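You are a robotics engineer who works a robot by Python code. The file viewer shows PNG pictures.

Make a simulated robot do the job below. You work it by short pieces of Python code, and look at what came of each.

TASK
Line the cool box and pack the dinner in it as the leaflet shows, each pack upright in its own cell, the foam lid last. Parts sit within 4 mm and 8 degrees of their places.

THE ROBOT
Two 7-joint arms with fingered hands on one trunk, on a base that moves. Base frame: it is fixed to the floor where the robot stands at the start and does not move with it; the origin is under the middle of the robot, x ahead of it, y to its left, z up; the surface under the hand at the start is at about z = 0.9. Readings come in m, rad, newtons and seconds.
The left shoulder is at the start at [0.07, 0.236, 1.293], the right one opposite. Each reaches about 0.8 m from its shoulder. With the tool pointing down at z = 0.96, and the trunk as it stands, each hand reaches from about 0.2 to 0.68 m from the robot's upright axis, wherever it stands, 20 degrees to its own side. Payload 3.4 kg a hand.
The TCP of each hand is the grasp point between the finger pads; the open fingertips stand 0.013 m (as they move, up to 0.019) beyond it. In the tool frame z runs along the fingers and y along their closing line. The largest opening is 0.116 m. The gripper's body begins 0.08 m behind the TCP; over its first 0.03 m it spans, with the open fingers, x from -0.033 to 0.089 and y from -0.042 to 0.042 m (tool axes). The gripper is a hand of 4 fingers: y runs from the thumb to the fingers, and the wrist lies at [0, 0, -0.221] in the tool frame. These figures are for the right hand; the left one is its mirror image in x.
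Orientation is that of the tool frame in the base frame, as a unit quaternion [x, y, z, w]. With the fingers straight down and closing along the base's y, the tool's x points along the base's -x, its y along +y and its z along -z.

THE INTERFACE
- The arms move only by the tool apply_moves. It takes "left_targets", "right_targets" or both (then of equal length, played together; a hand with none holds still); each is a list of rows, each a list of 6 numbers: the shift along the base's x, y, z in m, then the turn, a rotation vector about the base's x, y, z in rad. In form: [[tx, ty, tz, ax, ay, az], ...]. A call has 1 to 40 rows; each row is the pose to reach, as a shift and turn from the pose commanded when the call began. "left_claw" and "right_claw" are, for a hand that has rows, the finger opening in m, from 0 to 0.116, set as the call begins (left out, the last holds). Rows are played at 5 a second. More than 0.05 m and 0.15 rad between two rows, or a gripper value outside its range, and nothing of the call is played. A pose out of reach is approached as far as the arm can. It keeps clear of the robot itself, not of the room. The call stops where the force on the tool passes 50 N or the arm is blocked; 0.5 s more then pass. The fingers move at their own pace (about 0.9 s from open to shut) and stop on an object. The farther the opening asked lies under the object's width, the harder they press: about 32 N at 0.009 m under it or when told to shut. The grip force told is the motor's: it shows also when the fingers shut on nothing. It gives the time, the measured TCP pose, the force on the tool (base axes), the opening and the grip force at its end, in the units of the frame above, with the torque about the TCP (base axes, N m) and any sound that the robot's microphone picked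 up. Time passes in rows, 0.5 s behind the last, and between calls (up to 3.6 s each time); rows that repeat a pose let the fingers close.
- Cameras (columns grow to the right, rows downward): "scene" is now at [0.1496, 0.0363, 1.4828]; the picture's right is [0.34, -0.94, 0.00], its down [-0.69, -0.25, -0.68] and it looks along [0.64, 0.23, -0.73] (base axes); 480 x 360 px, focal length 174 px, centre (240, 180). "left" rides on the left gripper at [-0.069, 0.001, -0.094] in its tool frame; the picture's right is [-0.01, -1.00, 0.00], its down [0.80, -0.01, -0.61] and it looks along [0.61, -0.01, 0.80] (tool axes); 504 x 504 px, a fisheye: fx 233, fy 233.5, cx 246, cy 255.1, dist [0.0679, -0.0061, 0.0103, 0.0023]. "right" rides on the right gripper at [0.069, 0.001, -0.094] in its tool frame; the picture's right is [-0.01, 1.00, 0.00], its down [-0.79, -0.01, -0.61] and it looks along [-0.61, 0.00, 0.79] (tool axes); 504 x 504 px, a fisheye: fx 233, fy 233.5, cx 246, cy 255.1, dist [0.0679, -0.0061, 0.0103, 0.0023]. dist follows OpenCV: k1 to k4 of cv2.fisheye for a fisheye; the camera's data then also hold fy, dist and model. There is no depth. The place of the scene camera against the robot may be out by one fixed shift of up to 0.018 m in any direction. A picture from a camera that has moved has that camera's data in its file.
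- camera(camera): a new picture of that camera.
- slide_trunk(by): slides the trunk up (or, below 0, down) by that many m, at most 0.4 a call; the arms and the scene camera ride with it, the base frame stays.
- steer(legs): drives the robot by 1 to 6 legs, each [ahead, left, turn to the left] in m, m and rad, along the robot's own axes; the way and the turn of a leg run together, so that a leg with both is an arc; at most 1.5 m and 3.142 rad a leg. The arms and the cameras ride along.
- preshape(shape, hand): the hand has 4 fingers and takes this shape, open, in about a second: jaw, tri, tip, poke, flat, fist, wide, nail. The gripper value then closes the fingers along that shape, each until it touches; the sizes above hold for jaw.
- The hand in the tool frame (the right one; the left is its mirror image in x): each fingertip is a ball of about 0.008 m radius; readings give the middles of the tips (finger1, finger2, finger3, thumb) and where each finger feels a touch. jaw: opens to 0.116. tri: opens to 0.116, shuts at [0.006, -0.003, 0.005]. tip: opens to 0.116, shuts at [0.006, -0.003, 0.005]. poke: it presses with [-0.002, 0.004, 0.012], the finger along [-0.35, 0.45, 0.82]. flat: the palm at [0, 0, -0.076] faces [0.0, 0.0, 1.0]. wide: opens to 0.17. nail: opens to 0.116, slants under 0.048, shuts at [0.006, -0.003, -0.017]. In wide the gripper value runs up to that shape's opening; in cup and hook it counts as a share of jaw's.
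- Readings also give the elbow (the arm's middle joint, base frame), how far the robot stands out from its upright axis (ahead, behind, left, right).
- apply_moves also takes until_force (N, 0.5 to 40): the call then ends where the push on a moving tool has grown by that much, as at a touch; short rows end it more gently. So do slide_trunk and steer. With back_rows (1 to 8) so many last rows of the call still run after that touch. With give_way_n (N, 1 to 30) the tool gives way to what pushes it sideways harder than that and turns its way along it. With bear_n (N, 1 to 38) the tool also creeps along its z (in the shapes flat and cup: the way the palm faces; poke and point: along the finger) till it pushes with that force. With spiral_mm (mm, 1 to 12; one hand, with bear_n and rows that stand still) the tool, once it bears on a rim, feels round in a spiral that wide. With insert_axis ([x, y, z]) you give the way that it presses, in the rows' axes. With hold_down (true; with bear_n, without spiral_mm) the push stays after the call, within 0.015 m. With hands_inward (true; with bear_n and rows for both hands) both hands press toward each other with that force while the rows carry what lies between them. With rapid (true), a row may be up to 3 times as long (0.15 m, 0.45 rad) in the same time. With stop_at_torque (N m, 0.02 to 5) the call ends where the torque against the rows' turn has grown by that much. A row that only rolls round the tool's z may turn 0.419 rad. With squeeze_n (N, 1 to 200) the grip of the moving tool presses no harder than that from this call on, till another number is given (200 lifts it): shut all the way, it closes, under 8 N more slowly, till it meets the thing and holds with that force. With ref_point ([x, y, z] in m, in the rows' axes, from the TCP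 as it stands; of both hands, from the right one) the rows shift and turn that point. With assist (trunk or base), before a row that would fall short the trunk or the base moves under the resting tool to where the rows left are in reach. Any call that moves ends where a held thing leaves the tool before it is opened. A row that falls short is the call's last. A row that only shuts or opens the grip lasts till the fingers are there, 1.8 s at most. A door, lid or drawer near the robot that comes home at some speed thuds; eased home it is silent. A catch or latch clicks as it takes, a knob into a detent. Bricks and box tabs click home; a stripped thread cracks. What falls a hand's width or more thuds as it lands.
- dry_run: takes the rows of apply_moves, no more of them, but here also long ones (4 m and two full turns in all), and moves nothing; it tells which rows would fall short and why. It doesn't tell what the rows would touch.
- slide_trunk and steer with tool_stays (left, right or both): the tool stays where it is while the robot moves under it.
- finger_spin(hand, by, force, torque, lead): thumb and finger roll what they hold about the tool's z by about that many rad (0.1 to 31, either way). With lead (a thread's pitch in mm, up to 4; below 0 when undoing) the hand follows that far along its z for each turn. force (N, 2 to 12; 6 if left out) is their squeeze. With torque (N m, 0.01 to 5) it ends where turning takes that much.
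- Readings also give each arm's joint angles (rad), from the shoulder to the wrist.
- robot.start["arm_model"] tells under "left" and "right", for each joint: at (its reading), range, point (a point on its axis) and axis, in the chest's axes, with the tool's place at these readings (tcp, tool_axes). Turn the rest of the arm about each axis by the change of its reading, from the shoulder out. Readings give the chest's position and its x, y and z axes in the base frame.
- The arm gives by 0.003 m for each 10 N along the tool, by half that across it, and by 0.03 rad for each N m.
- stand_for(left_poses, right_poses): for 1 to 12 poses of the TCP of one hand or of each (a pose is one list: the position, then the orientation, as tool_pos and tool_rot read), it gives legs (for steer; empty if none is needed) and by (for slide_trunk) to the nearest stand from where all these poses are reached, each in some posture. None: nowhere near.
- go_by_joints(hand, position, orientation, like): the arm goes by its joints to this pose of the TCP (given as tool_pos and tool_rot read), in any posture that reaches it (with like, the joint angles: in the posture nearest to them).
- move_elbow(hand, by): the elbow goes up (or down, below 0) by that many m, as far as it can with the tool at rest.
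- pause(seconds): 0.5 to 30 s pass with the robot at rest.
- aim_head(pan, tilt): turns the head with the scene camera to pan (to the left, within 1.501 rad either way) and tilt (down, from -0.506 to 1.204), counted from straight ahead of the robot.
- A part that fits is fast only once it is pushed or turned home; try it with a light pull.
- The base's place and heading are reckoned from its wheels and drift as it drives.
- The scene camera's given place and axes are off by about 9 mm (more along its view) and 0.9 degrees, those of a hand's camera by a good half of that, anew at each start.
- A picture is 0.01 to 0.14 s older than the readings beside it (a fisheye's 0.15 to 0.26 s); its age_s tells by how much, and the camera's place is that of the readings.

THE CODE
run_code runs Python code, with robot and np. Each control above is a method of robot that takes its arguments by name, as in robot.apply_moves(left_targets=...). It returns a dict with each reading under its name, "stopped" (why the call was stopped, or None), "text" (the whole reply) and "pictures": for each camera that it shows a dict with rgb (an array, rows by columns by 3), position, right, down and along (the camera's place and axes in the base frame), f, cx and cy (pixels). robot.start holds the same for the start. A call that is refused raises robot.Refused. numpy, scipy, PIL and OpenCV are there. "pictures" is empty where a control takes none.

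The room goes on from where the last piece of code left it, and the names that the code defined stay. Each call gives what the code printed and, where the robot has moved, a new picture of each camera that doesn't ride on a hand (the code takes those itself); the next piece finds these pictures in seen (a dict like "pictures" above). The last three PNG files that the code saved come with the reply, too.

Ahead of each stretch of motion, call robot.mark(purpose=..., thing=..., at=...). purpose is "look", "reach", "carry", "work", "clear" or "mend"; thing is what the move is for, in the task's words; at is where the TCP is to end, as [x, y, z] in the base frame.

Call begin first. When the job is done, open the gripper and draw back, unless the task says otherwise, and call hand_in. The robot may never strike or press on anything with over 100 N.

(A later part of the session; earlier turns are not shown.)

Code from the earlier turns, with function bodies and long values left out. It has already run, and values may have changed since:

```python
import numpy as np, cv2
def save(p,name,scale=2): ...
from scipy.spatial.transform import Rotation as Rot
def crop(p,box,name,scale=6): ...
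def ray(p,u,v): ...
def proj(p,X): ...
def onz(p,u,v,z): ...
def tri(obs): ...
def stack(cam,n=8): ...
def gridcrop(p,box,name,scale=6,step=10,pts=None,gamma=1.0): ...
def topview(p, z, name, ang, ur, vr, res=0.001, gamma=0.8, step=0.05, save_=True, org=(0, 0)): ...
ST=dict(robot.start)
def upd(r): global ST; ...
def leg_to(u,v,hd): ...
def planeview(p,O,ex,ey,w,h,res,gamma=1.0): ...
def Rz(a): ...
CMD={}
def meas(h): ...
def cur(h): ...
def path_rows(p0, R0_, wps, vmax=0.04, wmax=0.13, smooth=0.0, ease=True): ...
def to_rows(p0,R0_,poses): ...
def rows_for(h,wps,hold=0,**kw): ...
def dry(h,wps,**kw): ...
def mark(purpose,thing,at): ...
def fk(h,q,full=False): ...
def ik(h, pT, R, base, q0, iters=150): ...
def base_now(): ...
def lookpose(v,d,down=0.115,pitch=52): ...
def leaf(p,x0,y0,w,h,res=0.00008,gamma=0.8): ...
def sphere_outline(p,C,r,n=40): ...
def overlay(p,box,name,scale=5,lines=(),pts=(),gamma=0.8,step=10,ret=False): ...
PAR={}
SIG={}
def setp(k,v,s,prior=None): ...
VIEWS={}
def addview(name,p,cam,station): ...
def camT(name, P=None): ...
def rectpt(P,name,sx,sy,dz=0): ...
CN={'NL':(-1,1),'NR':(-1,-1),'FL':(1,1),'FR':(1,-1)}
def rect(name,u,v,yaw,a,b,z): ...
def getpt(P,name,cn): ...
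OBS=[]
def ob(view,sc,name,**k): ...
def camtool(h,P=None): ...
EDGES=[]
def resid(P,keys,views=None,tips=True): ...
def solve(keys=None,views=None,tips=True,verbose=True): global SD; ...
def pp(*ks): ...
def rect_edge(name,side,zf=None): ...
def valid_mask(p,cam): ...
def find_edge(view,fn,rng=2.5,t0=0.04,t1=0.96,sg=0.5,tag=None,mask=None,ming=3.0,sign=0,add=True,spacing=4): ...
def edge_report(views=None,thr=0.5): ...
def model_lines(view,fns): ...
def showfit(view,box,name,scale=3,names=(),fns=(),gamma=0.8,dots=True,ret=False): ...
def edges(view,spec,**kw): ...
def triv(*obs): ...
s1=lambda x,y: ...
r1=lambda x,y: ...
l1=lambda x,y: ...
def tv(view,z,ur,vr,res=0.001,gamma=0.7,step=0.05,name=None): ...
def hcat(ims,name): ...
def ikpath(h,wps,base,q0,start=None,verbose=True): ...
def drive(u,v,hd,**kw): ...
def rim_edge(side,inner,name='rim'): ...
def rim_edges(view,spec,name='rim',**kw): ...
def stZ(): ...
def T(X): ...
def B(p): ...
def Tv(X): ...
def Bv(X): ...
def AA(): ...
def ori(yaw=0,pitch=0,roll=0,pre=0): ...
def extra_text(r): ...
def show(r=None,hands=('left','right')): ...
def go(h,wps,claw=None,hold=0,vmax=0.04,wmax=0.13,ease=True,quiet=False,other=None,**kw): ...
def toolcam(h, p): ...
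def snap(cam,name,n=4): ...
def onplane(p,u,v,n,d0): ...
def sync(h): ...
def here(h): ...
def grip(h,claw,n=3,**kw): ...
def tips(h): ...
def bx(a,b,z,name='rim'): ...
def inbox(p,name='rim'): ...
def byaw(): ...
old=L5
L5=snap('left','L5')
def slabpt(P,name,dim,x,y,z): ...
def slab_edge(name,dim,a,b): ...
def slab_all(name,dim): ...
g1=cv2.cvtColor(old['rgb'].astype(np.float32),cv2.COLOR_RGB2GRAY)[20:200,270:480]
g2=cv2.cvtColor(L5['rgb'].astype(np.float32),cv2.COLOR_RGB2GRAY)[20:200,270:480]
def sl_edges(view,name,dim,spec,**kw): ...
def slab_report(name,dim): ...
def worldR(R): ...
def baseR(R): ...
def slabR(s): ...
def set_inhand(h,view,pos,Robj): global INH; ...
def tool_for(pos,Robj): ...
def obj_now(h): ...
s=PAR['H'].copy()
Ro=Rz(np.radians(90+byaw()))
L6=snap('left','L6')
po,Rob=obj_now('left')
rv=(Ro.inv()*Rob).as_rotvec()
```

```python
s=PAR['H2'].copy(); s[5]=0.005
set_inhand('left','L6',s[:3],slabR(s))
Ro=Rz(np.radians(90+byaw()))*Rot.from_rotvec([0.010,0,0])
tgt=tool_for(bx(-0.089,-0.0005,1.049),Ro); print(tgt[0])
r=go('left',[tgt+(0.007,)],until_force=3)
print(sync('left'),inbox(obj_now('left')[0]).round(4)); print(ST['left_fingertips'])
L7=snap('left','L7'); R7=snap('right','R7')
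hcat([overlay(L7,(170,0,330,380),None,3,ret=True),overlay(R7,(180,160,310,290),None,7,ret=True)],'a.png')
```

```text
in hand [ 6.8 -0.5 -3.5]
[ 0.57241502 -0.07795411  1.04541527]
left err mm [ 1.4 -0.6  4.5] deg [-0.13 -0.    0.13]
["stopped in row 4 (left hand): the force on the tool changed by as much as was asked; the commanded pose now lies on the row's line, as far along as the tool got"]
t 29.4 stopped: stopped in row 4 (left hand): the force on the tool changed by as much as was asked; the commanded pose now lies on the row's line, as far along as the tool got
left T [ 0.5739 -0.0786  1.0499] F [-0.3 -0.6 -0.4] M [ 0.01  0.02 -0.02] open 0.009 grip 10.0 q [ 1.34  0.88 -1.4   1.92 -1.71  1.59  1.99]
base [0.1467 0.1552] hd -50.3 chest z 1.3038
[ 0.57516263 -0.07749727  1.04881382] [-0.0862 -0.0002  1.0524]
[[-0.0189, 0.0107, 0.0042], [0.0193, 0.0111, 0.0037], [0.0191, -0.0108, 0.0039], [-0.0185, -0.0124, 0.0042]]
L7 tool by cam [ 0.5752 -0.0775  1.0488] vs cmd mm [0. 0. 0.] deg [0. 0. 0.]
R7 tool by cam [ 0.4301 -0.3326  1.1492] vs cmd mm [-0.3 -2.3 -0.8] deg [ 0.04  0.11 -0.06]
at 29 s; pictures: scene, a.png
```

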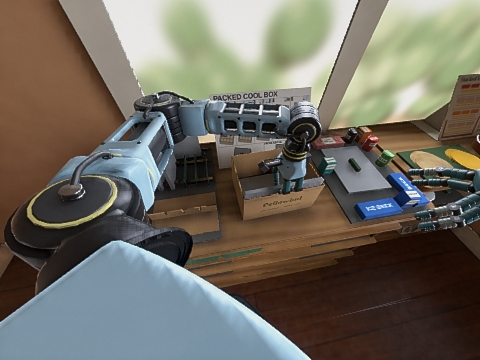

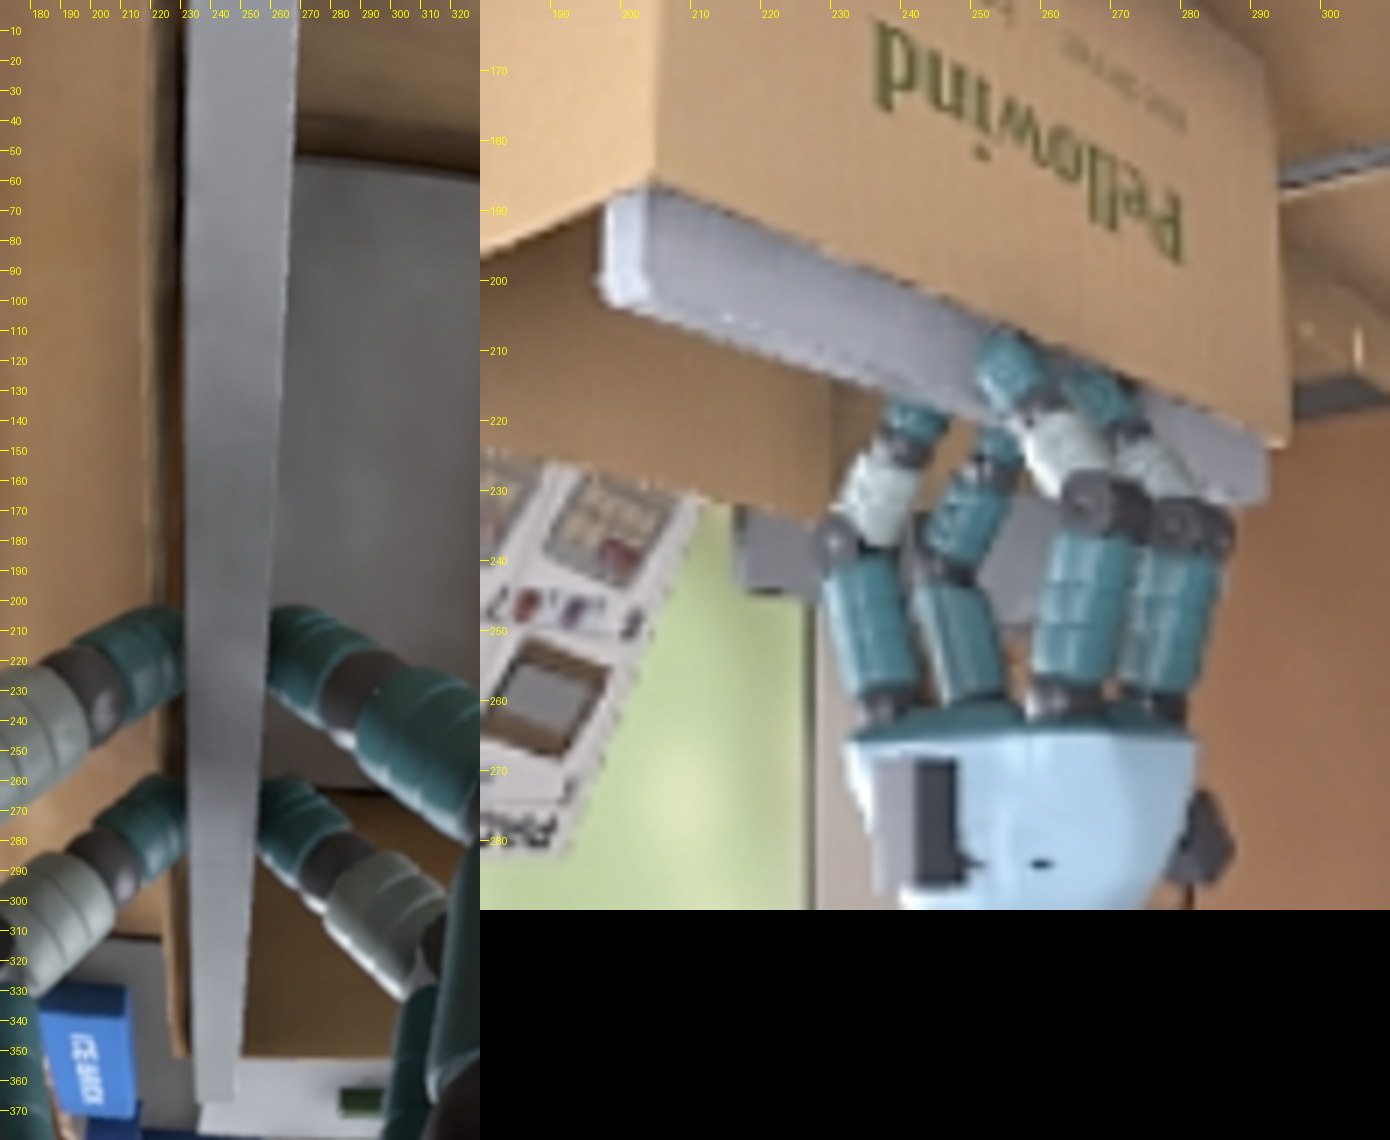

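```python
p,R=here('left')
go('left',[(p+[-0.0028,-0.0002,0.0005],R)],hold=1)
L7=snap('left','L7'); print(inbox(toolcam('left',L7)[0] @ np.eye(3) if False else T(toolcam('left',L7)[0])))
overlay(L7,(170,0,330,380),'a.png',3)
```

```text
left err mm [-1.6 -0.9  1.5] deg [ 0.   -0.1  -0.04]
t 30.2 stopped: None
left T [ 0.5707 -0.0786  1.0508] F [-0.4  1.7 -0.1] M [-0.01  0.03  0.01] open 0.009 grip 10.1 q [ 1.34  0.88 -1.4   1.93 -1.71  1.59  2.  ]
base [0.1467 0.1553] hd -50.3 chest z 1.3039
L7 tool by cam [ 0.5712 -0.0773  1.0492] vs cmd mm [-1.2  0.4 -0.1] deg [-0.05 -0.06 -0.17]
[-0.09078785  0.00703201  1.04918536]
at 30 s; pictures: scene, a.png
```

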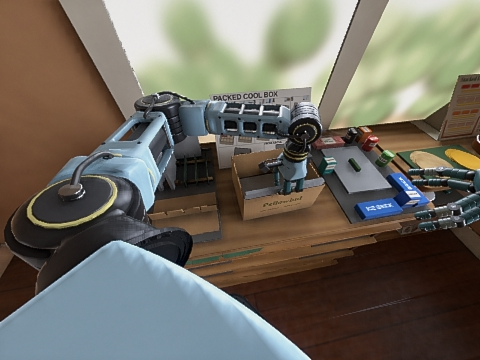

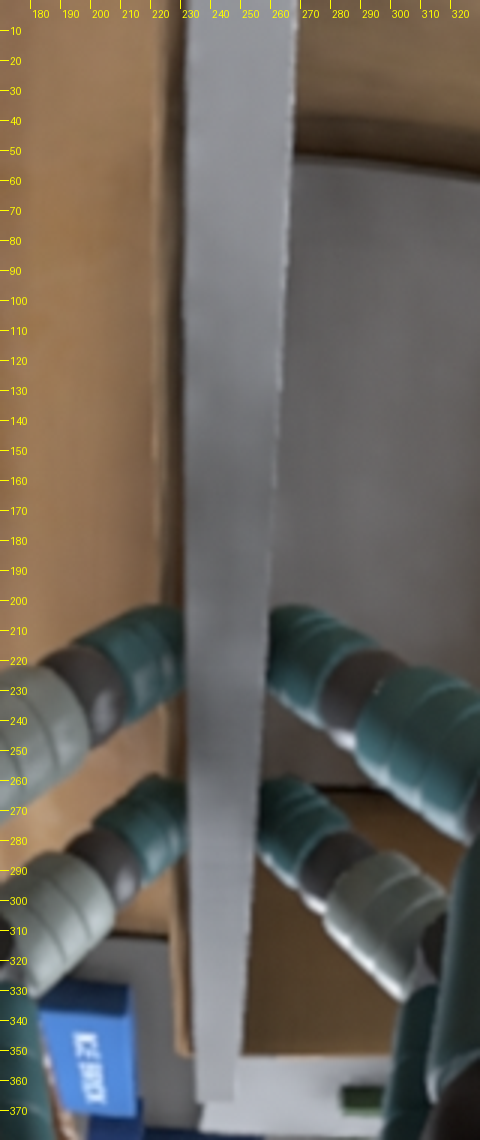

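```python
p,R=here('left')
mark('clear','long foam wall',p+[0,0,0.06])
grip('left',0.03,n=2)
L8=snap('left','L8'); R8=snap('right','R8')
hcat([overlay(L8,(170,0,330,380),None,3,ret=True),overlay(R8,(180,160,310,290),None,7,ret=True)],'a.png')
```

```text
left err mm [-1.8 -1.   1.6] deg [ 0.   -0.1  -0.04]
t 31.5 stopped: None
left T [ 0.5706 -0.0787  1.0509] F [-0.4  0.3 -0.2] M [-0.01 -0.01  0.  ] open 0.031 grip 0.1 q [ 1.34  0.88 -1.4   1.93 -1.71  1.59  2.  ]
base [0.1467 0.1552] hd -50.3 chest z 1.3039
L8 tool by cam [ 0.571  -0.0773  1.0493] vs cmd mm [-1.4  0.4 -0. ] deg [-0.06 -0.04 -0.15]
R8 tool by cam [ 0.4299 -0.3324  1.1493] vs cmd mm [-0.4 -2.2 -0.7] deg [ 0.03  0.1  -0.06]
at 32 s; pictures: scene, a.png
```

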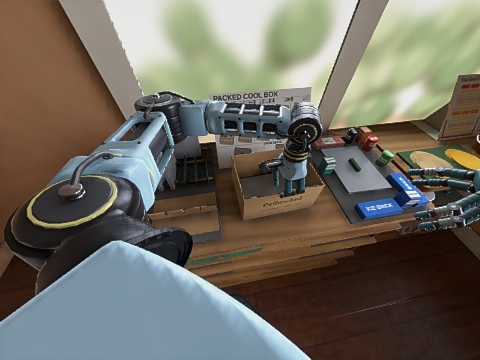

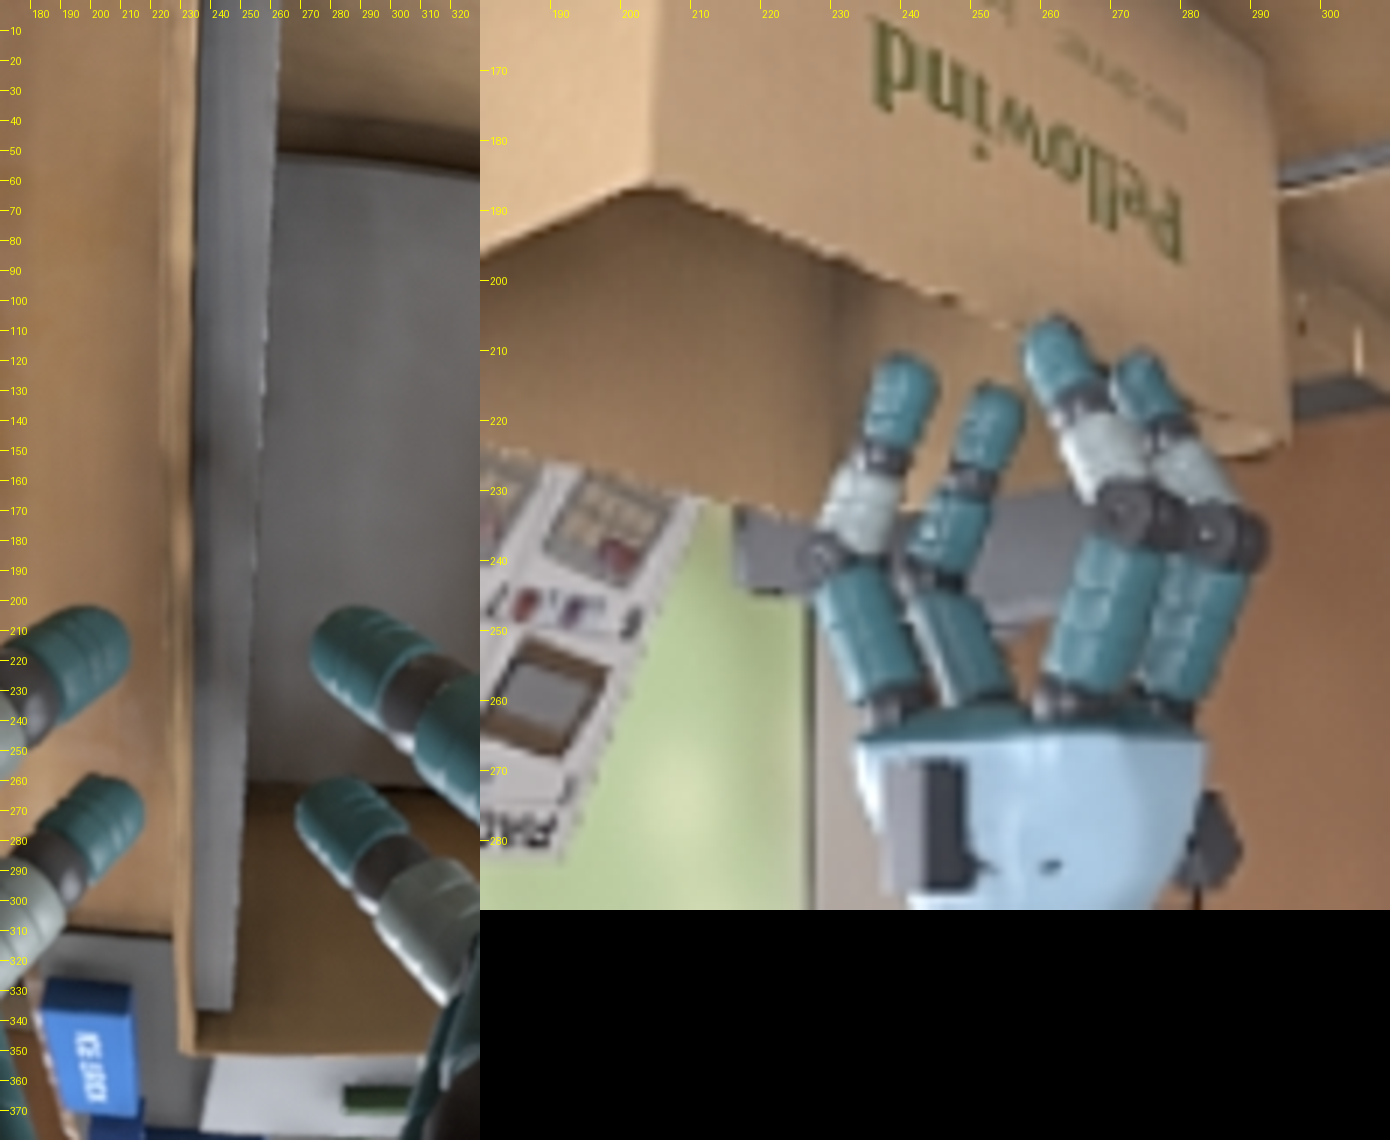

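```python
def line_plane(view,a,b):
    C=camT(view); n=np.cross(ray(C,*a),ray(C,*b)); n/=np.linalg.norm(n); return n,n@C['position']
def vertline(obs,z):
    M=[];b=[]
    for o in obs:
        n,d=line_plane(*o); M.append(n[:2]); b.append(d-n[2]*z)
    return np.linalg.lstsq(np.array(M),np.array(b),rcond=None)[0]
print('frame outer',vertline([('S1',(205/3,10/3),(408/3,415/3)),('S0',(258/3,5/3),(420/3,375/3)),('R4',(728/3,900/3),(727/3,1150/3))],1.1))
print('frame outer',vertline([('S1',(205/3,10/3),(408/3,415/3)),('S0',(258/3,5/3),(420/3,375/3))],1.1))
print('frame inner',vertline([('S1',(330/3,20/3),(485/3,435/3)),('R4',(682/3,900/3),(683/3,1150/3))],1.1))
w=PAR['W2']; print(w)
Rg=ori(90+np.degrees(w[2])); pg=np.array([w[0],w[1]+0.015,1.105])
sync('left'); p,R=here('left')
wps=[(p+[0,0,0.04],R),((0.70,0.05,1.11),ori(93)),(pg,Rg)]
dry('left',wps+[((w[0],w[1],1.022),Rg),((w[0],w[1],1.165),Rg)])
```

```text
frame outer [1.017367  0.4888766]
frame outer [0.98155388 0.4666262 ]
frame inner [1.03043496 0.38869034]
[0.90730591 0.31815361 0.02706761 0.01260331 0.25416027 1.02343066]
22 rows: every row is in reach
left fingertips at the last pose, as now bent (base frame): [[0.7, 0.634, 1.161], [0.715, 0.599, 1.16], [0.757, 0.617, 1.16], [0.743, 0.652, 1.161]]
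at 32 s; pictures: scene
```

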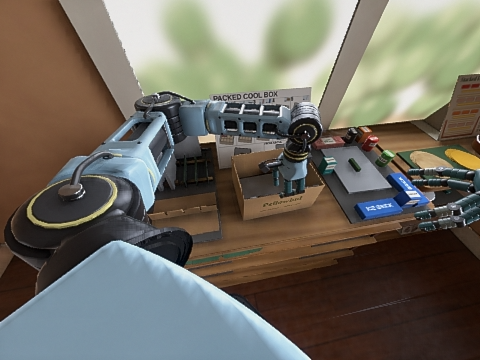

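```python
mark('reach','second long foam wall',(w[0],w[1],1.022))
go('left',wps,claw=0.026)
```

```text
left err mm [-1.9 -0.7 -0.7] deg [ 0.07 -0.09  0.3 ]
t 35.4 stopped: None
left T [0.9054 0.3325 1.1043] F [-0.7 -0.1  0.5] M [ 0.    0.03 -0.03] open 0.0253 grip 0.0 q [ 1.26  1.55 -1.16  0.99 -1.63  1.65  0.34]
base [0.1467 0.1552] hd -50.3 chest z 1.3037
at 35 s; pictures: scene
```

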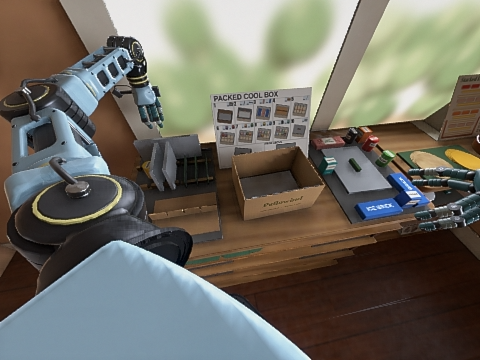

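```python
L9=snap('left','L9')
showfit('L9',(100,0,450,400),'a.png',3,['W2','SA','SB'])
```

```text
L9 tool by cam [0.9065 0.3326 1.1043] vs cmd mm [-0.8 -0.6 -0.7] deg [0.16 0.02 0.36]
at 35 s; pictures: a.png
```

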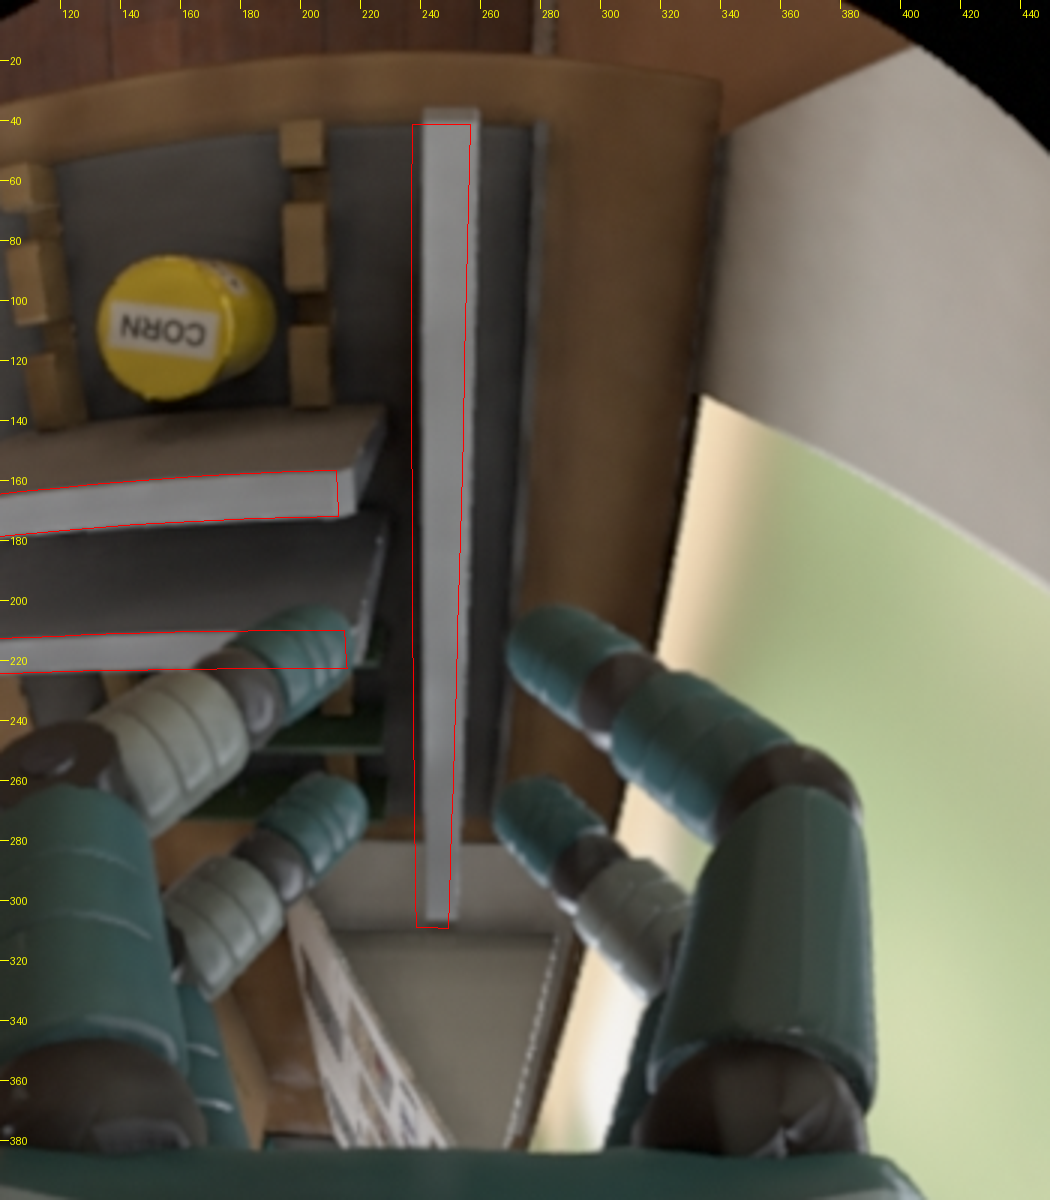

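```python
for k in PAR:
    if k.startswith('v_'): SIG[k]=np.array([0.0007]*3+[0.0015]*3)
def addview(name,p,cam,station):
    VIEWS[name]=dict(p=p,cam=cam,st=station)
    EDGES[:]=[e for e in EDGES if e['view']!=name]; OBS[:]=[o for o in OBS if o[0]!=name]
    setp('v_'+name,np.zeros(6),[0.0007]*3+[0.0015]*3)
    if 'st_'+station not in PAR: setp('st_'+station,np.zeros(3),[0.01,0.01,0.02])
EDGES[:]=[e for e in EDGES if not(e['tag']=='rimNo' and e['view'] in('L5','L6'))]
ob('L9',3,'W2',NL=(424+300,108),FL=(480+300,108),NR=(427+300,920),FR=(459+300,920)); ob('L9',3,'SB',FL=(353+300,468),FR=(355+300,514))
import time; t0=time.time()
solve()
for it in range(2):
    edges('L9',dict(W2=['N','F',('L',0.2,0.8),('R',0.2,0.8)],SB=[('R',0.3,0.95),('L',0.3,0.95)],SA=[('R',0.2,0.6)]),rng=2); solve()
print(time.time()-t0); edge_report(['L9']); pp('W2','SA','SB','rim','floor','cam_left','v_L9','v_L3','v_L5','v_L6','v_L2')
print(triv(('L9',100+166/3,328/3),('L3',866/3,326/3),('L4',100+683/3,246/3)))
```

```text
n 2554 median|r| 0.16 rms 0.41
n 2712 median|r| 0.16 rms 0.41
n 2712 median|r| 0.16 rms 0.41
24.964399814605713
W2 [ 908.2  322.4   30.3   12.6  255.7 1022.7] +- [0.8 0.8 2.5 0.2 0.8 0.9]
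SA [ 804.2  309.3   24.8  157.7   12.5 1023.1] +- [0.7 0.6 3.3 0.7 0.2 0.9]
SB [ 803.3  354.7   25.7  157.7   12.3 1023.1] +- [0.7 0.6 2.7 0.7 0.2 0.9]
rim [ 662.   -77.    75.1  199.2  267.4 1032.1] +- [0.7 0.6 1.9 0.4 0.5 0.8]
floor [661.8 -77.1  74.7 159.2 229.5 912.9] +- [0.7 0.6 1.9 0.5 0.6 1. ]
cam_left [ 2.8 -1.  -4.8  4.9 -9.4  0.2] +- [0.4 0.6 0.7 1.6 1.3 1.2]
v_L9 [-1.   0.  -0.5 -0.2 -1.5  0.6] +- [0.6 0.5 0.5 1.4 1.4 1.4]
v_L3 [-0.2 -0.7 -0.6  0.8  0.6 -0.9] +- [0.5 0.5 0.5 1.3 1.3 1.3]
v_L5 [-0.1 -0.1 -0.1  1.5 -0.1  0. ] +- [0.5 0.5 0.5 1.3 1.2 1.3]
v_L6 [ 0.7  0.7  0.1 -0.9  1.5  0.3] +- [0.5 0.5 0.4 1.3 1.3 1.3]
v_L2 [ 0.7 -0.5  0.7 -0.6 -1.1 -1.2] +- [0.5 0.5 0.4 1.2 1.2 1.1]
(array([0.8162, 0.3991, 0.9678]), [[-0.1, 0.1], [0.4, 0.2], [-0.7, -0.7]])
at 35 s; pictures: none, as the robot has not moved
```

```python
w=PAR['W2']; Rg=ori(90+np.degrees(w[2])); g=np.array([w[0]+0.0002,0.316,1.022])
def sync_fit(h,view):
    # current tool pose from the refined view
    tp,R=view_tool(h,view); CMD[h]=(B(tp),baseR(R)); return tp
def view_tool(h,view):
    C=camT(view); q=camtool(h); Mc=np.array([C['right'],C['down'],C['along']]).T; M=np.array([q['right'],q['down'],q['along']]).T
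    Rt=Mc@M.T; return C['position']-Rt@q['position'],Rot.from_matrix(Rt)
print(sync_fit('left','L9'))
go('left',[(g+[0,0,0.03],Rg,0.03),(g,Rg,0.015)])
grip('left',0.0,squeeze_n=10); print(ST['left_touch'])
L10=snap('left','L10')
showfit('L10',(100,0,450,400),'a.png',3,['W2','SA','SB'])
```

```text
[0.90496596 0.33311601 1.10475532]
left err mm [ 1.9 -1.7 -1.6] deg [ 0.23 -0.12 -0.47]
t 37.4 stopped: None
left T [0.9103 0.3143 1.0204] F [-0.3 -1.3 -0.2] M [0.04 0.01 0.05] open 0.0253 grip 0.0 q [ 1.1   1.48 -1.25  0.95 -1.51  1.42  0.35]
base [0.1464 0.1558] hd -50.32 chest z 1.3037
left err mm [ 1.5 -1.8 -1.4] deg [ 0.23 -0.12 -0.47]
t 39.0 stopped: None
left T [0.9099 0.3142 1.0206] F [-0.7  0.1  0.1] M [-0.   -0.01  0.01] open 0.0088 grip 9.6 q [ 1.1   1.49 -1.25  0.95 -1.51  1.42  0.36]
base [0.1464 0.1558] hd -50.32 chest z 1.3037
[[-0.0195, 0.0072, 0.0039], [0.0189, 0.0065, 0.0042], [0.0188, -0.0067, 0.0047], [-0.0185, -0.0045, 0.0037]]
L10 tool by cam [0.9103 0.3148 1.0218] vs cmd mm [ 1.9 -1.2 -0.2] deg [ 0.18 -0.02 -0.37]
at 39 s; pictures: scene, a.png
```

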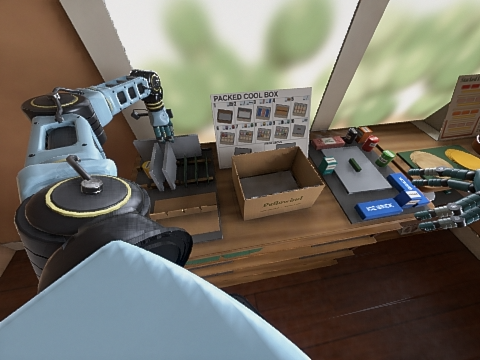

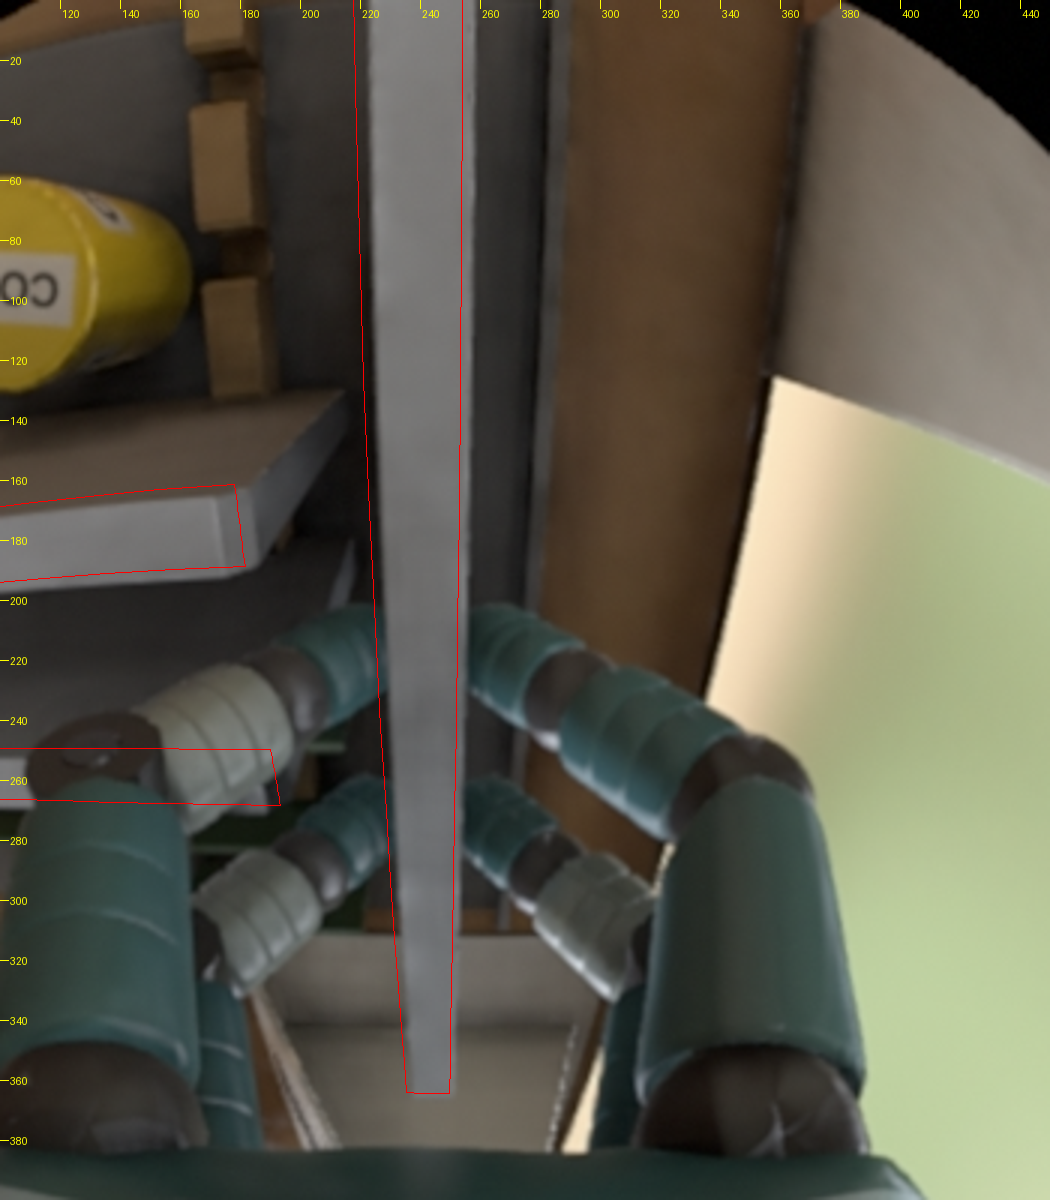

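```python
p,R=here('left')
INH=(np.array([-0.0066,0,-0.001]),worldR(R).inv()*Rz(PAR['W2'][2]+np.pi/2))
Ro=Rz(np.radians(90+byaw()))
mark('carry','second long foam wall',bx(0.089,0,1.048))
go('left',[(p+[0,0,0.03],R,0.02),(p+[0,0,0.125],R),(p+[-0.02,-0.003,0.145],R),(p+[-0.07,-0.04,0.145],R),tool_for(bx(0.081,0,1.163),Ro)])
```

```text
left err mm [ 0.5 -0.1  0.4] deg [ 0.2  -0.28 -0.56]
t 43.5 stopped: None
left T [ 0.7437 -0.0776  1.1624] F [-0.2 -0.2  0. ] M [ 0.04  0.02 -0.01] open 0.0087 grip 9.9 q [ 1.47  0.8  -1.15  1.3  -1.74  1.88  1.4 ]
base [0.1463 0.1557] hd -50.32 chest z 1.3059
at 44 s; pictures: scene
```

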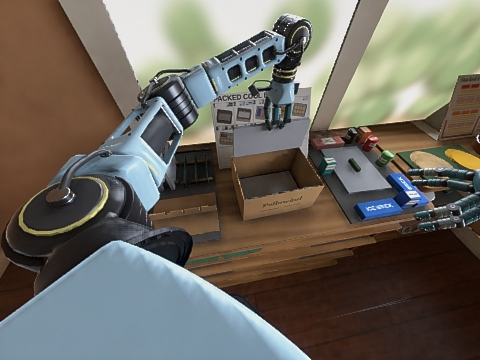

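```python
def hinit(name,h,yaw0):
    po,Rob=obj_now(h); rv=(Rz(np.radians(yaw0)).inv()*Rob).as_rotvec()
    setp(name,list(po)+[np.radians(yaw0)+rv[2],rv[0],rv[1]],[0.002]*3+[0.01,0.006,0.015])
def qsolve(views,keys): solve(keys=['v_'+v for v in views]+keys,views=views,tips=False)
setp('dimL',[0.2555,0.0122,0.1175],[0.0004,0.0002,0.001])
L11=snap('left','L11');R11=snap('right','R11'); hinit('H3','left',90+byaw())
showfit('R11',(110,170,270,300),'b.png',7,[],slab_all('H3','dimL')+[rim_edge(s,0) for s in 'NFLR'])
showfit('L11',(40,0,320,380),'a.png',3,['floor','rim'],slab_all('H3','dimL'))
```

```text
L11 tool by cam [ 0.7432 -0.0761  1.1612] vs cmd mm [-0.   1.4 -0.8] deg [ 0.22 -0.22 -0.58]
R11 tool by cam [ 0.4297 -0.3319  1.1493] vs cmd mm [-0.2 -2.  -0.7] deg [ 0.03  0.12 -0.06]
at 44 s; pictures: b.png, a.png
```

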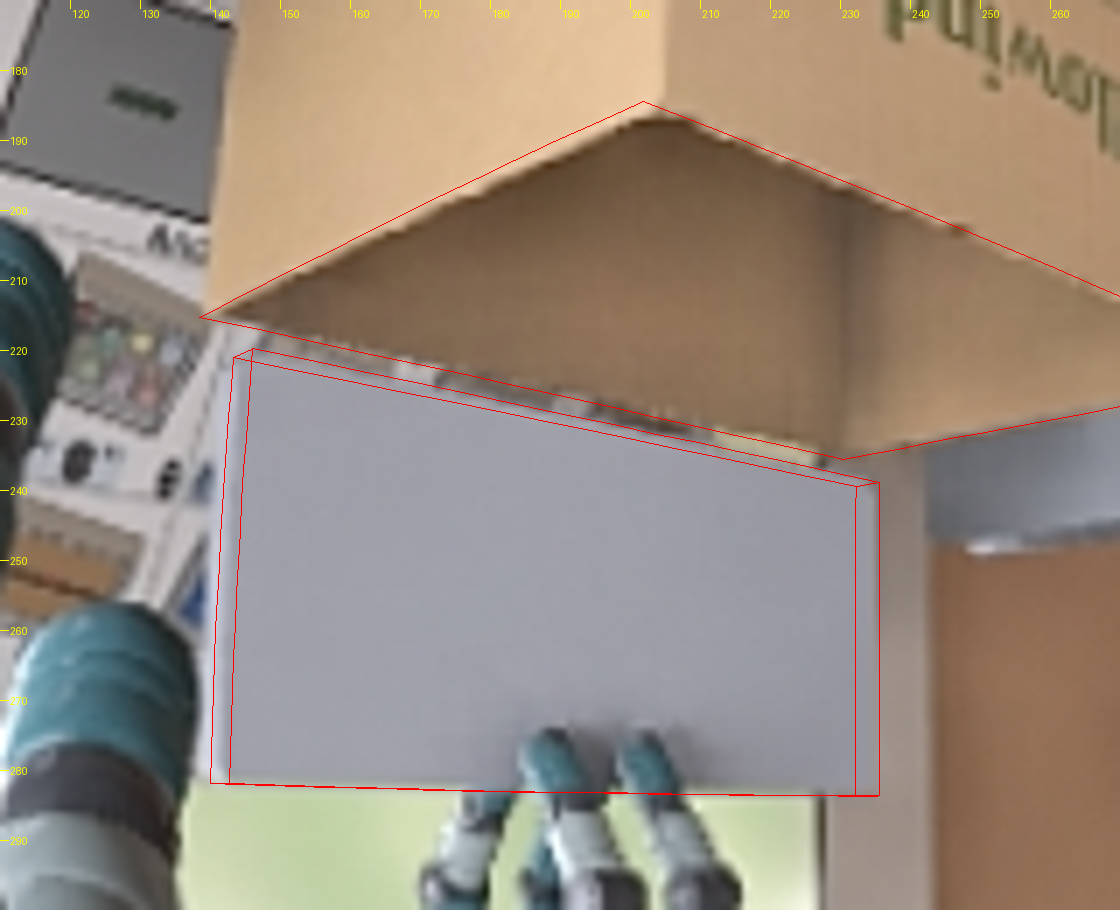

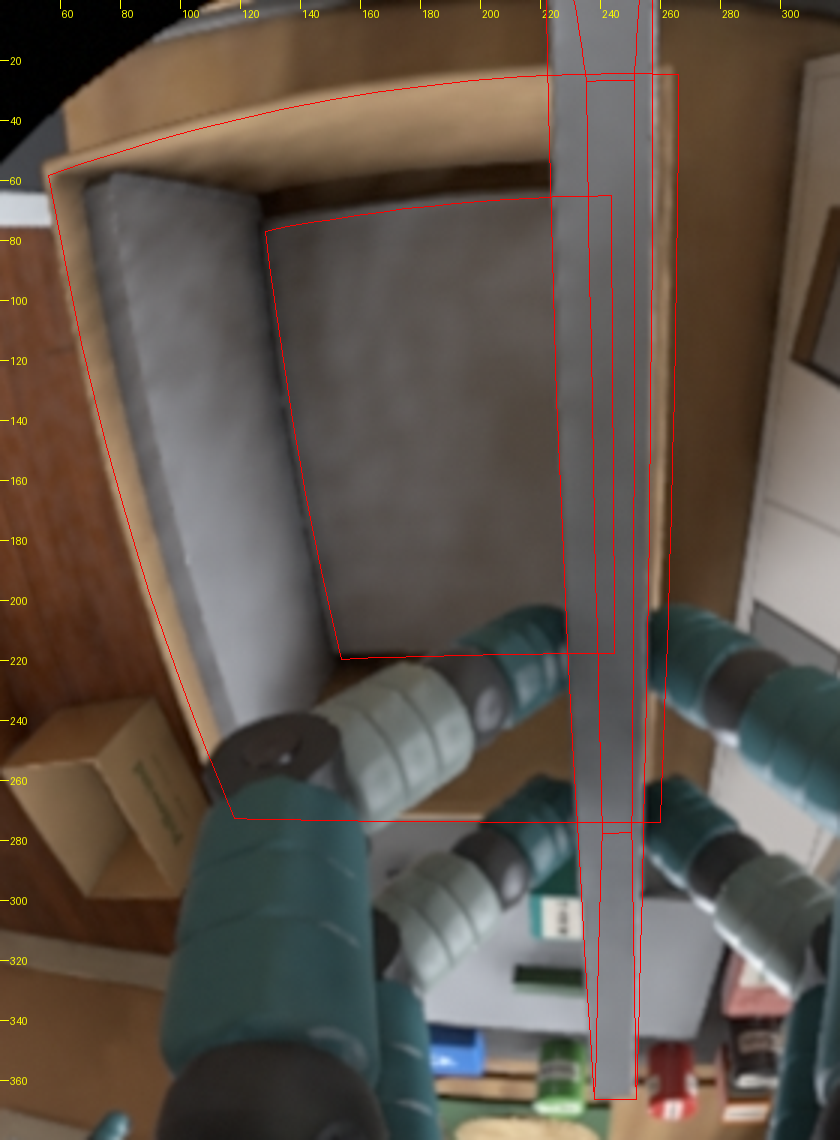

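```python
BOX='b1'; setp('b1',PAR['rim'][:3],[0.005,0.005,0.03])
def bx(a,b,z,name=None,P=None):
    u,v,yaw=(P or PAR)[name or BOX][:3]; c,s=np.cos(yaw),np.sin(yaw); a=np.asarray(a);b=np.asarray(b)
    return np.stack(np.broadcast_arrays(u+c*a-s*b,v+s*a+c*b,z),-1).astype(float)
def inbox(p,name=None):
    u,v,yaw=PAR[name or BOX][:3]; c,s=np.cos(yaw),np.sin(yaw); d=np.asarray(p)[...,:2]-[u,v]
    return np.stack([c*d[...,0]+s*d[...,1],-s*d[...,0]+c*d[...,1],np.asarray(p)[...,2]],-1)
def byaw(): return np.degrees(PAR[BOX][2])
def newbox(sg=0.003):
    global BOX
    n='b%d'%(int(BOX[1:])+1); setp(n,PAR[BOX],[sg,sg,sg*6]); BOX=n
def box_edge(code,name=None):
    # code: side + o (rim outer) / i (rim inner) / f (foam floor) / b (outer bottom); 'V'+corner: outer upright edge
    name=name or BOX
    def fn(P,t):
        if code[0]=='V':
            sx,sy=CN[code[1:]]; return bx(sx*P['rim'][3]/2+0*t,sy*P['rim'][4]/2+0*t,P['tablez'][0]+t*(P['rim'][5]-P['tablez'][0]),name,P)
        a,b,z=P['floor' if code[1]=='f' else 'rim'][3:6]
        if code[1]=='i': a-=2*P['wt'][0]; b-=2*P['wt'][0]
        if code[1]=='b': z=P['tablez'][0]
        s=2*t-1; o=np.ones_like(s); x,y={'N':(-o,s),'F':(o,s),'L':(s,o),'R':(s,-o)}[code[0]]
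        return bx(x*a/2,y*b/2,z,name,P)
    return fn
def box_edges(view,spec,**kw):
    for i,s in enumerate(spec):
        k=dict(kw)
        if isinstance(s,tuple): k.update(t0=s[1],t1=s[2]); s=s[0]
        find_edge(view,box_edge(s),tag='box'+s+str(i),**k)
def box_all(kinds='of'): return [box_edge(s+k) for s in 'NFLR' for k in kinds]
TOP5=[((-1,1,0),(1,1,0),0.03,0.25),((-1,-1,0),(1,-1,0),0.03,0.25),((-1,-1,0),(1,-1,0),0.6,0.75),((-1,1,0),(1,1,0),0.6,0.75),((-1,1,0),(-1,-1,0),0.2,0.8)]
for it in range(3):
    rg=3.5 if it==0 else 1.8
    box_edges('L11',[('Lo',0.08,0.8),('Lf',0.08,0.75),('Fo',0.55,0.95),('No',0.15,0.9),('Ro',0.35,0.65)],rng=rg)
    box_edges('R11',[('Fo',0.1,0.85),('Lo',0.1,0.9),('Ri',0.1,0.9),('Ni',0.1,0.6),'VFR',('VNL',0.1,0.9)],rng=rg)
    sl_edges('L11','H3','dimL',TOP5,rng=rg)
    sl_edges('R11','H3','dimL',[((-1,1,1),(1,1,1)),((1,1,0),(1,1,1)),((-1,1,0),(1,1,0),0.03,0.25),((-1,1,0),(1,1,0),0.7,0.85),((-1,-1,0),(-1,-1,1),0.02,0.9)],rng=2)
    qsolve(['L11','R11'],[BOX,'H3'])
edge_report(['L11','R11']); pp(BOX,'H3','v_L11','v_R11'); slab_report('H3','dimL')
```

```text
n 313 median|r| 0.27 rms 0.86
n 310 median|r| 0.24 rms 0.56
n 310 median|r| 0.24 rms 0.45
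R11 H31 6 -0.56 0.09
b1 [660.1 -75.6  69.1] +- [0.6 0.6 2.7]
H3 [ 743.7  -73.2 1163.7 1641.4    5.6   -4.4] +- [0.6 0.8 0.4 1.7 5.3 3.4]
v_L11 [ 0.4 -0.5  1.2 -1.   1.2 -0.5] +- [0.6 0.5 0.4 1.3 1.4 1.4]
v_R11 [ 0.7 -0.2  0.2 -1.2  0.8  0. ] +- [0.6 0.5 0.6 1.  1.2 1.3]
top -x [  83.8 -131.2 1163.1]
top +x [  83.4  124.3 1164.3]
bot -x [  83.1 -130.6 1045.6]
bot +x [  82.7  124.9 1046.8]
inner half [ 96.43372789 130.53462926] floor half [ 79.60479676 114.77435968]
at 44 s; pictures: none, as the robot has not moved
```

```python
S11=snap('scene','S11')
setp('dimL',[0.2555,0.0126,0.1175],[0.0006,0.0004,0.001])
for it in range(3):
    rg=1.5
    box_edges('S11',[('Ro',0.1,0.9),('VNR',0.1,0.9),('VNL',0.1,0.9),('Nb',0.1,0.9),('Ff',0.1,0.8),('VFL',0.4,0.9)],rng=rg)
    sl_edges('S11','H3','dimL',[((1,1,0),(1,1,1),0.15,0.9),((-1,1,0),(-1,1,1),0.1,0.9),((-1,-1,0),(1,-1,0),0.7,0.95)],rng=rg)
    qsolve(['L11','R11','S11'],[BOX,'H3','dimL'])
edge_report(['L11','R11','S11'],0.3); pp(BOX,'H3','dimL','v_L11','v_R11','v_S11'); slab_report('H3','dimL')
showfit('S11',(215,105,335,225),'a.png',9,[],slab_all('H3','dimL')+box_all('o'))
showfit('R11',(120,180,260,300),'b.png',8,[],slab_all('H3','dimL')+box_all('o'))
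```

```text
n 363 median|r| 0.21 rms 0.5
n 365 median|r| 0.21 rms 0.52
n 365 median|r| 0.21 rms 0.52
L11 boxLf1 19 0.47 0.17
L11 boxRo4 7 -0.3 0.36
R11 H34 13 0.22 0.48
S11 boxRo0 6 -0.69 0.1
S11 boxVNL2 4 0.36 0.12
S11 boxVFL5 4 -0.46 0.89
S11 H30 5 -0.41 0.07
S11 H32 5 0.1 0.64
b1 [659.8 -75.5  67.1] +- [0.6 0.6 2.4]
H3 [ 743.5  -71.8 1163.2 1640.8    1.2   -2.4] +- [0.5 0.7 0.4 1.6 5.1 3.2]
dimL [256.7  12.6 117.6] +- [0.5 0.1 0.5]
v_L11 [ 0.3 -0.4  1.  -1.   0.8 -0.3] +- [0.5 0.5 0.4 1.2 1.3 1.4]
v_R11 [ 0.8 -0.3  0.4 -0.8  1.2 -0.1] +- [0.6 0.5 0.6 1.  1.1 1.3]
v_S11 [ 0.3  0.3  0.5 -0.7  0.1  0.5] +- [0.6 0.6 0.6 1.  1.1 1.4]
top -x [  84.1 -130.2 1162.9]
top +x [  83.4  126.5 1163.5]
bot -x [  84.  -130.  1045.3]
bot +x [  83.2  126.7 1045.9]
inner half [ 96.43372789 130.53462926] floor half [ 79.60479676 114.77435968]
at 44 s; pictures: a.png, b.png
```

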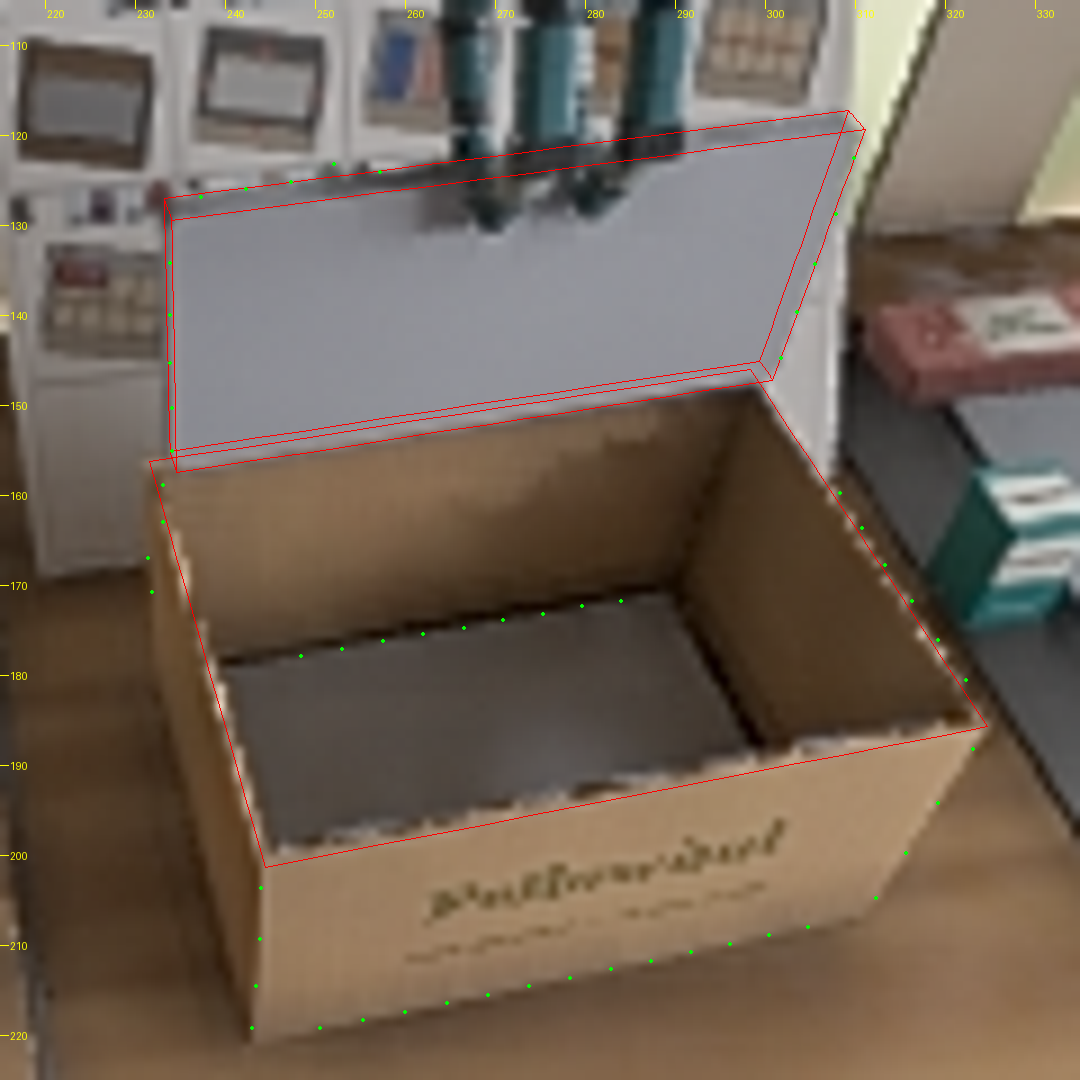

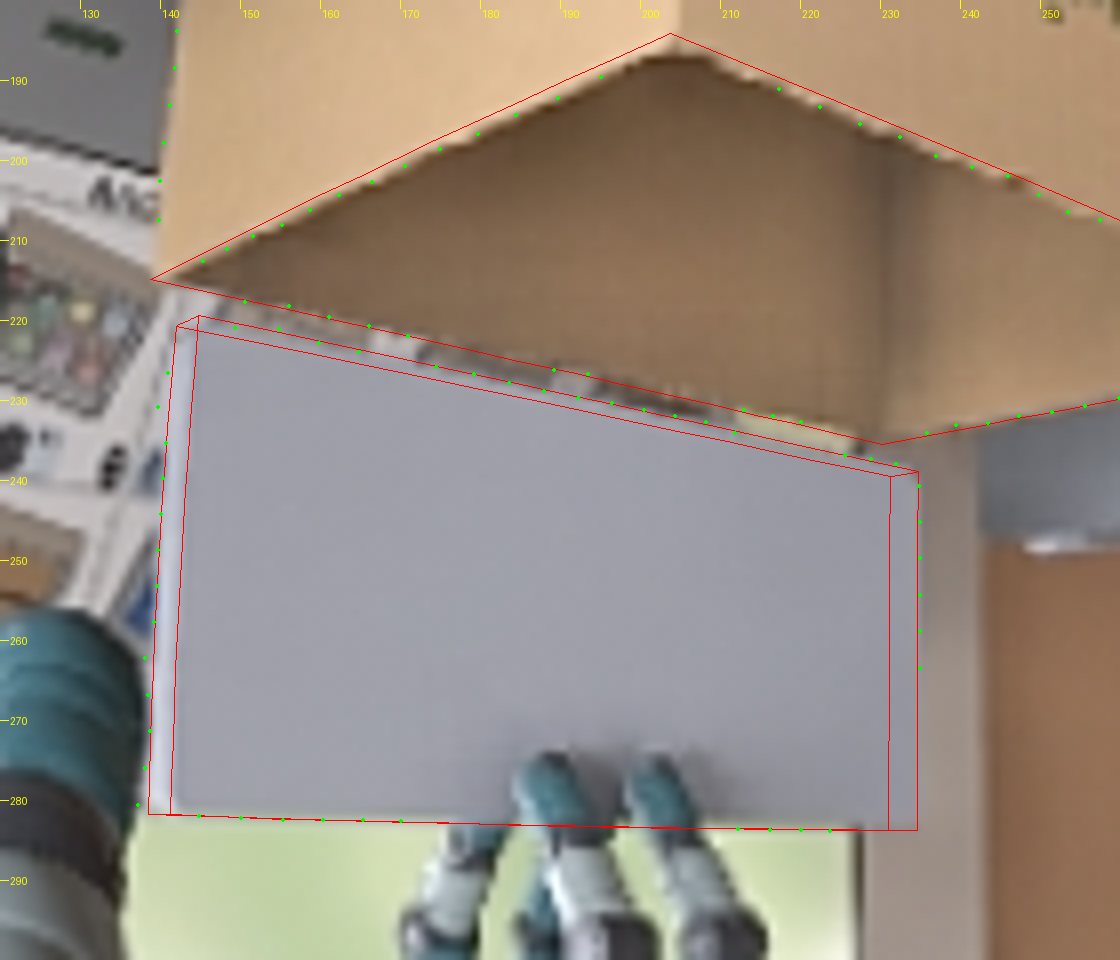

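```python
def set_inhand(h,view,pos,Robj):
    global INH
    tp,Rw=view_tool(h,view); CMD[h]=(B(tp),baseR(Rw))
    INH=(Rw.inv().apply(np.asarray(pos)-tp),Rw.inv()*Robj); print('tool',tp.round(4),'in hand',(INH[0]*1000).round(1))
s=PAR['H3'].copy(); set_inhand('left','L11',s[:3],slabR(s))
Ro=Rz(np.radians(90+byaw())); Ro2=Ro*Rot.from_rotvec([-0.004,0,0])
r=go('left',[tool_for(bx(0.083,-0.0002,1.158),Ro)+(0.008,),tool_for(bx(0.083,-0.0002,1.135),Ro)+(0.01,),tool_for(bx(0.0875,0,1.065),Ro2)+(0.02,),tool_for(bx(0.088,0,1.0495),Ro2)+(0.008,)],until_force=2.5,hold=1)
```

```text
tool [ 0.7437 -0.0765  1.1602] in hand [-4.7 -0.2 -3. ]
left err mm [-3.2 -0.6 93.2] deg [-0.37  0.61  0.23]
["stopped in row 4 (left hand): the force on the tool changed by as much as was asked; the commanded pose now lies on the row's line, as far along as the tool got"]
t 45.4 stopped: stopped in row 4 (left hand): the force on the tool changed by as much as was asked; the commanded pose now lies on the row's line, as far along as the tool got
left T [ 0.7445 -0.0749  1.1397] F [-0.4 -0.2  0.1] M [-0.01 -0.04 -0.03] open 0.0088 grip 10.1 q [ 1.43  0.82 -1.16  1.33 -1.75  1.83  1.4 ]
base [0.1464 0.1556] hd -50.32 chest z 1.3058
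at 45 s; pictures: scene
```

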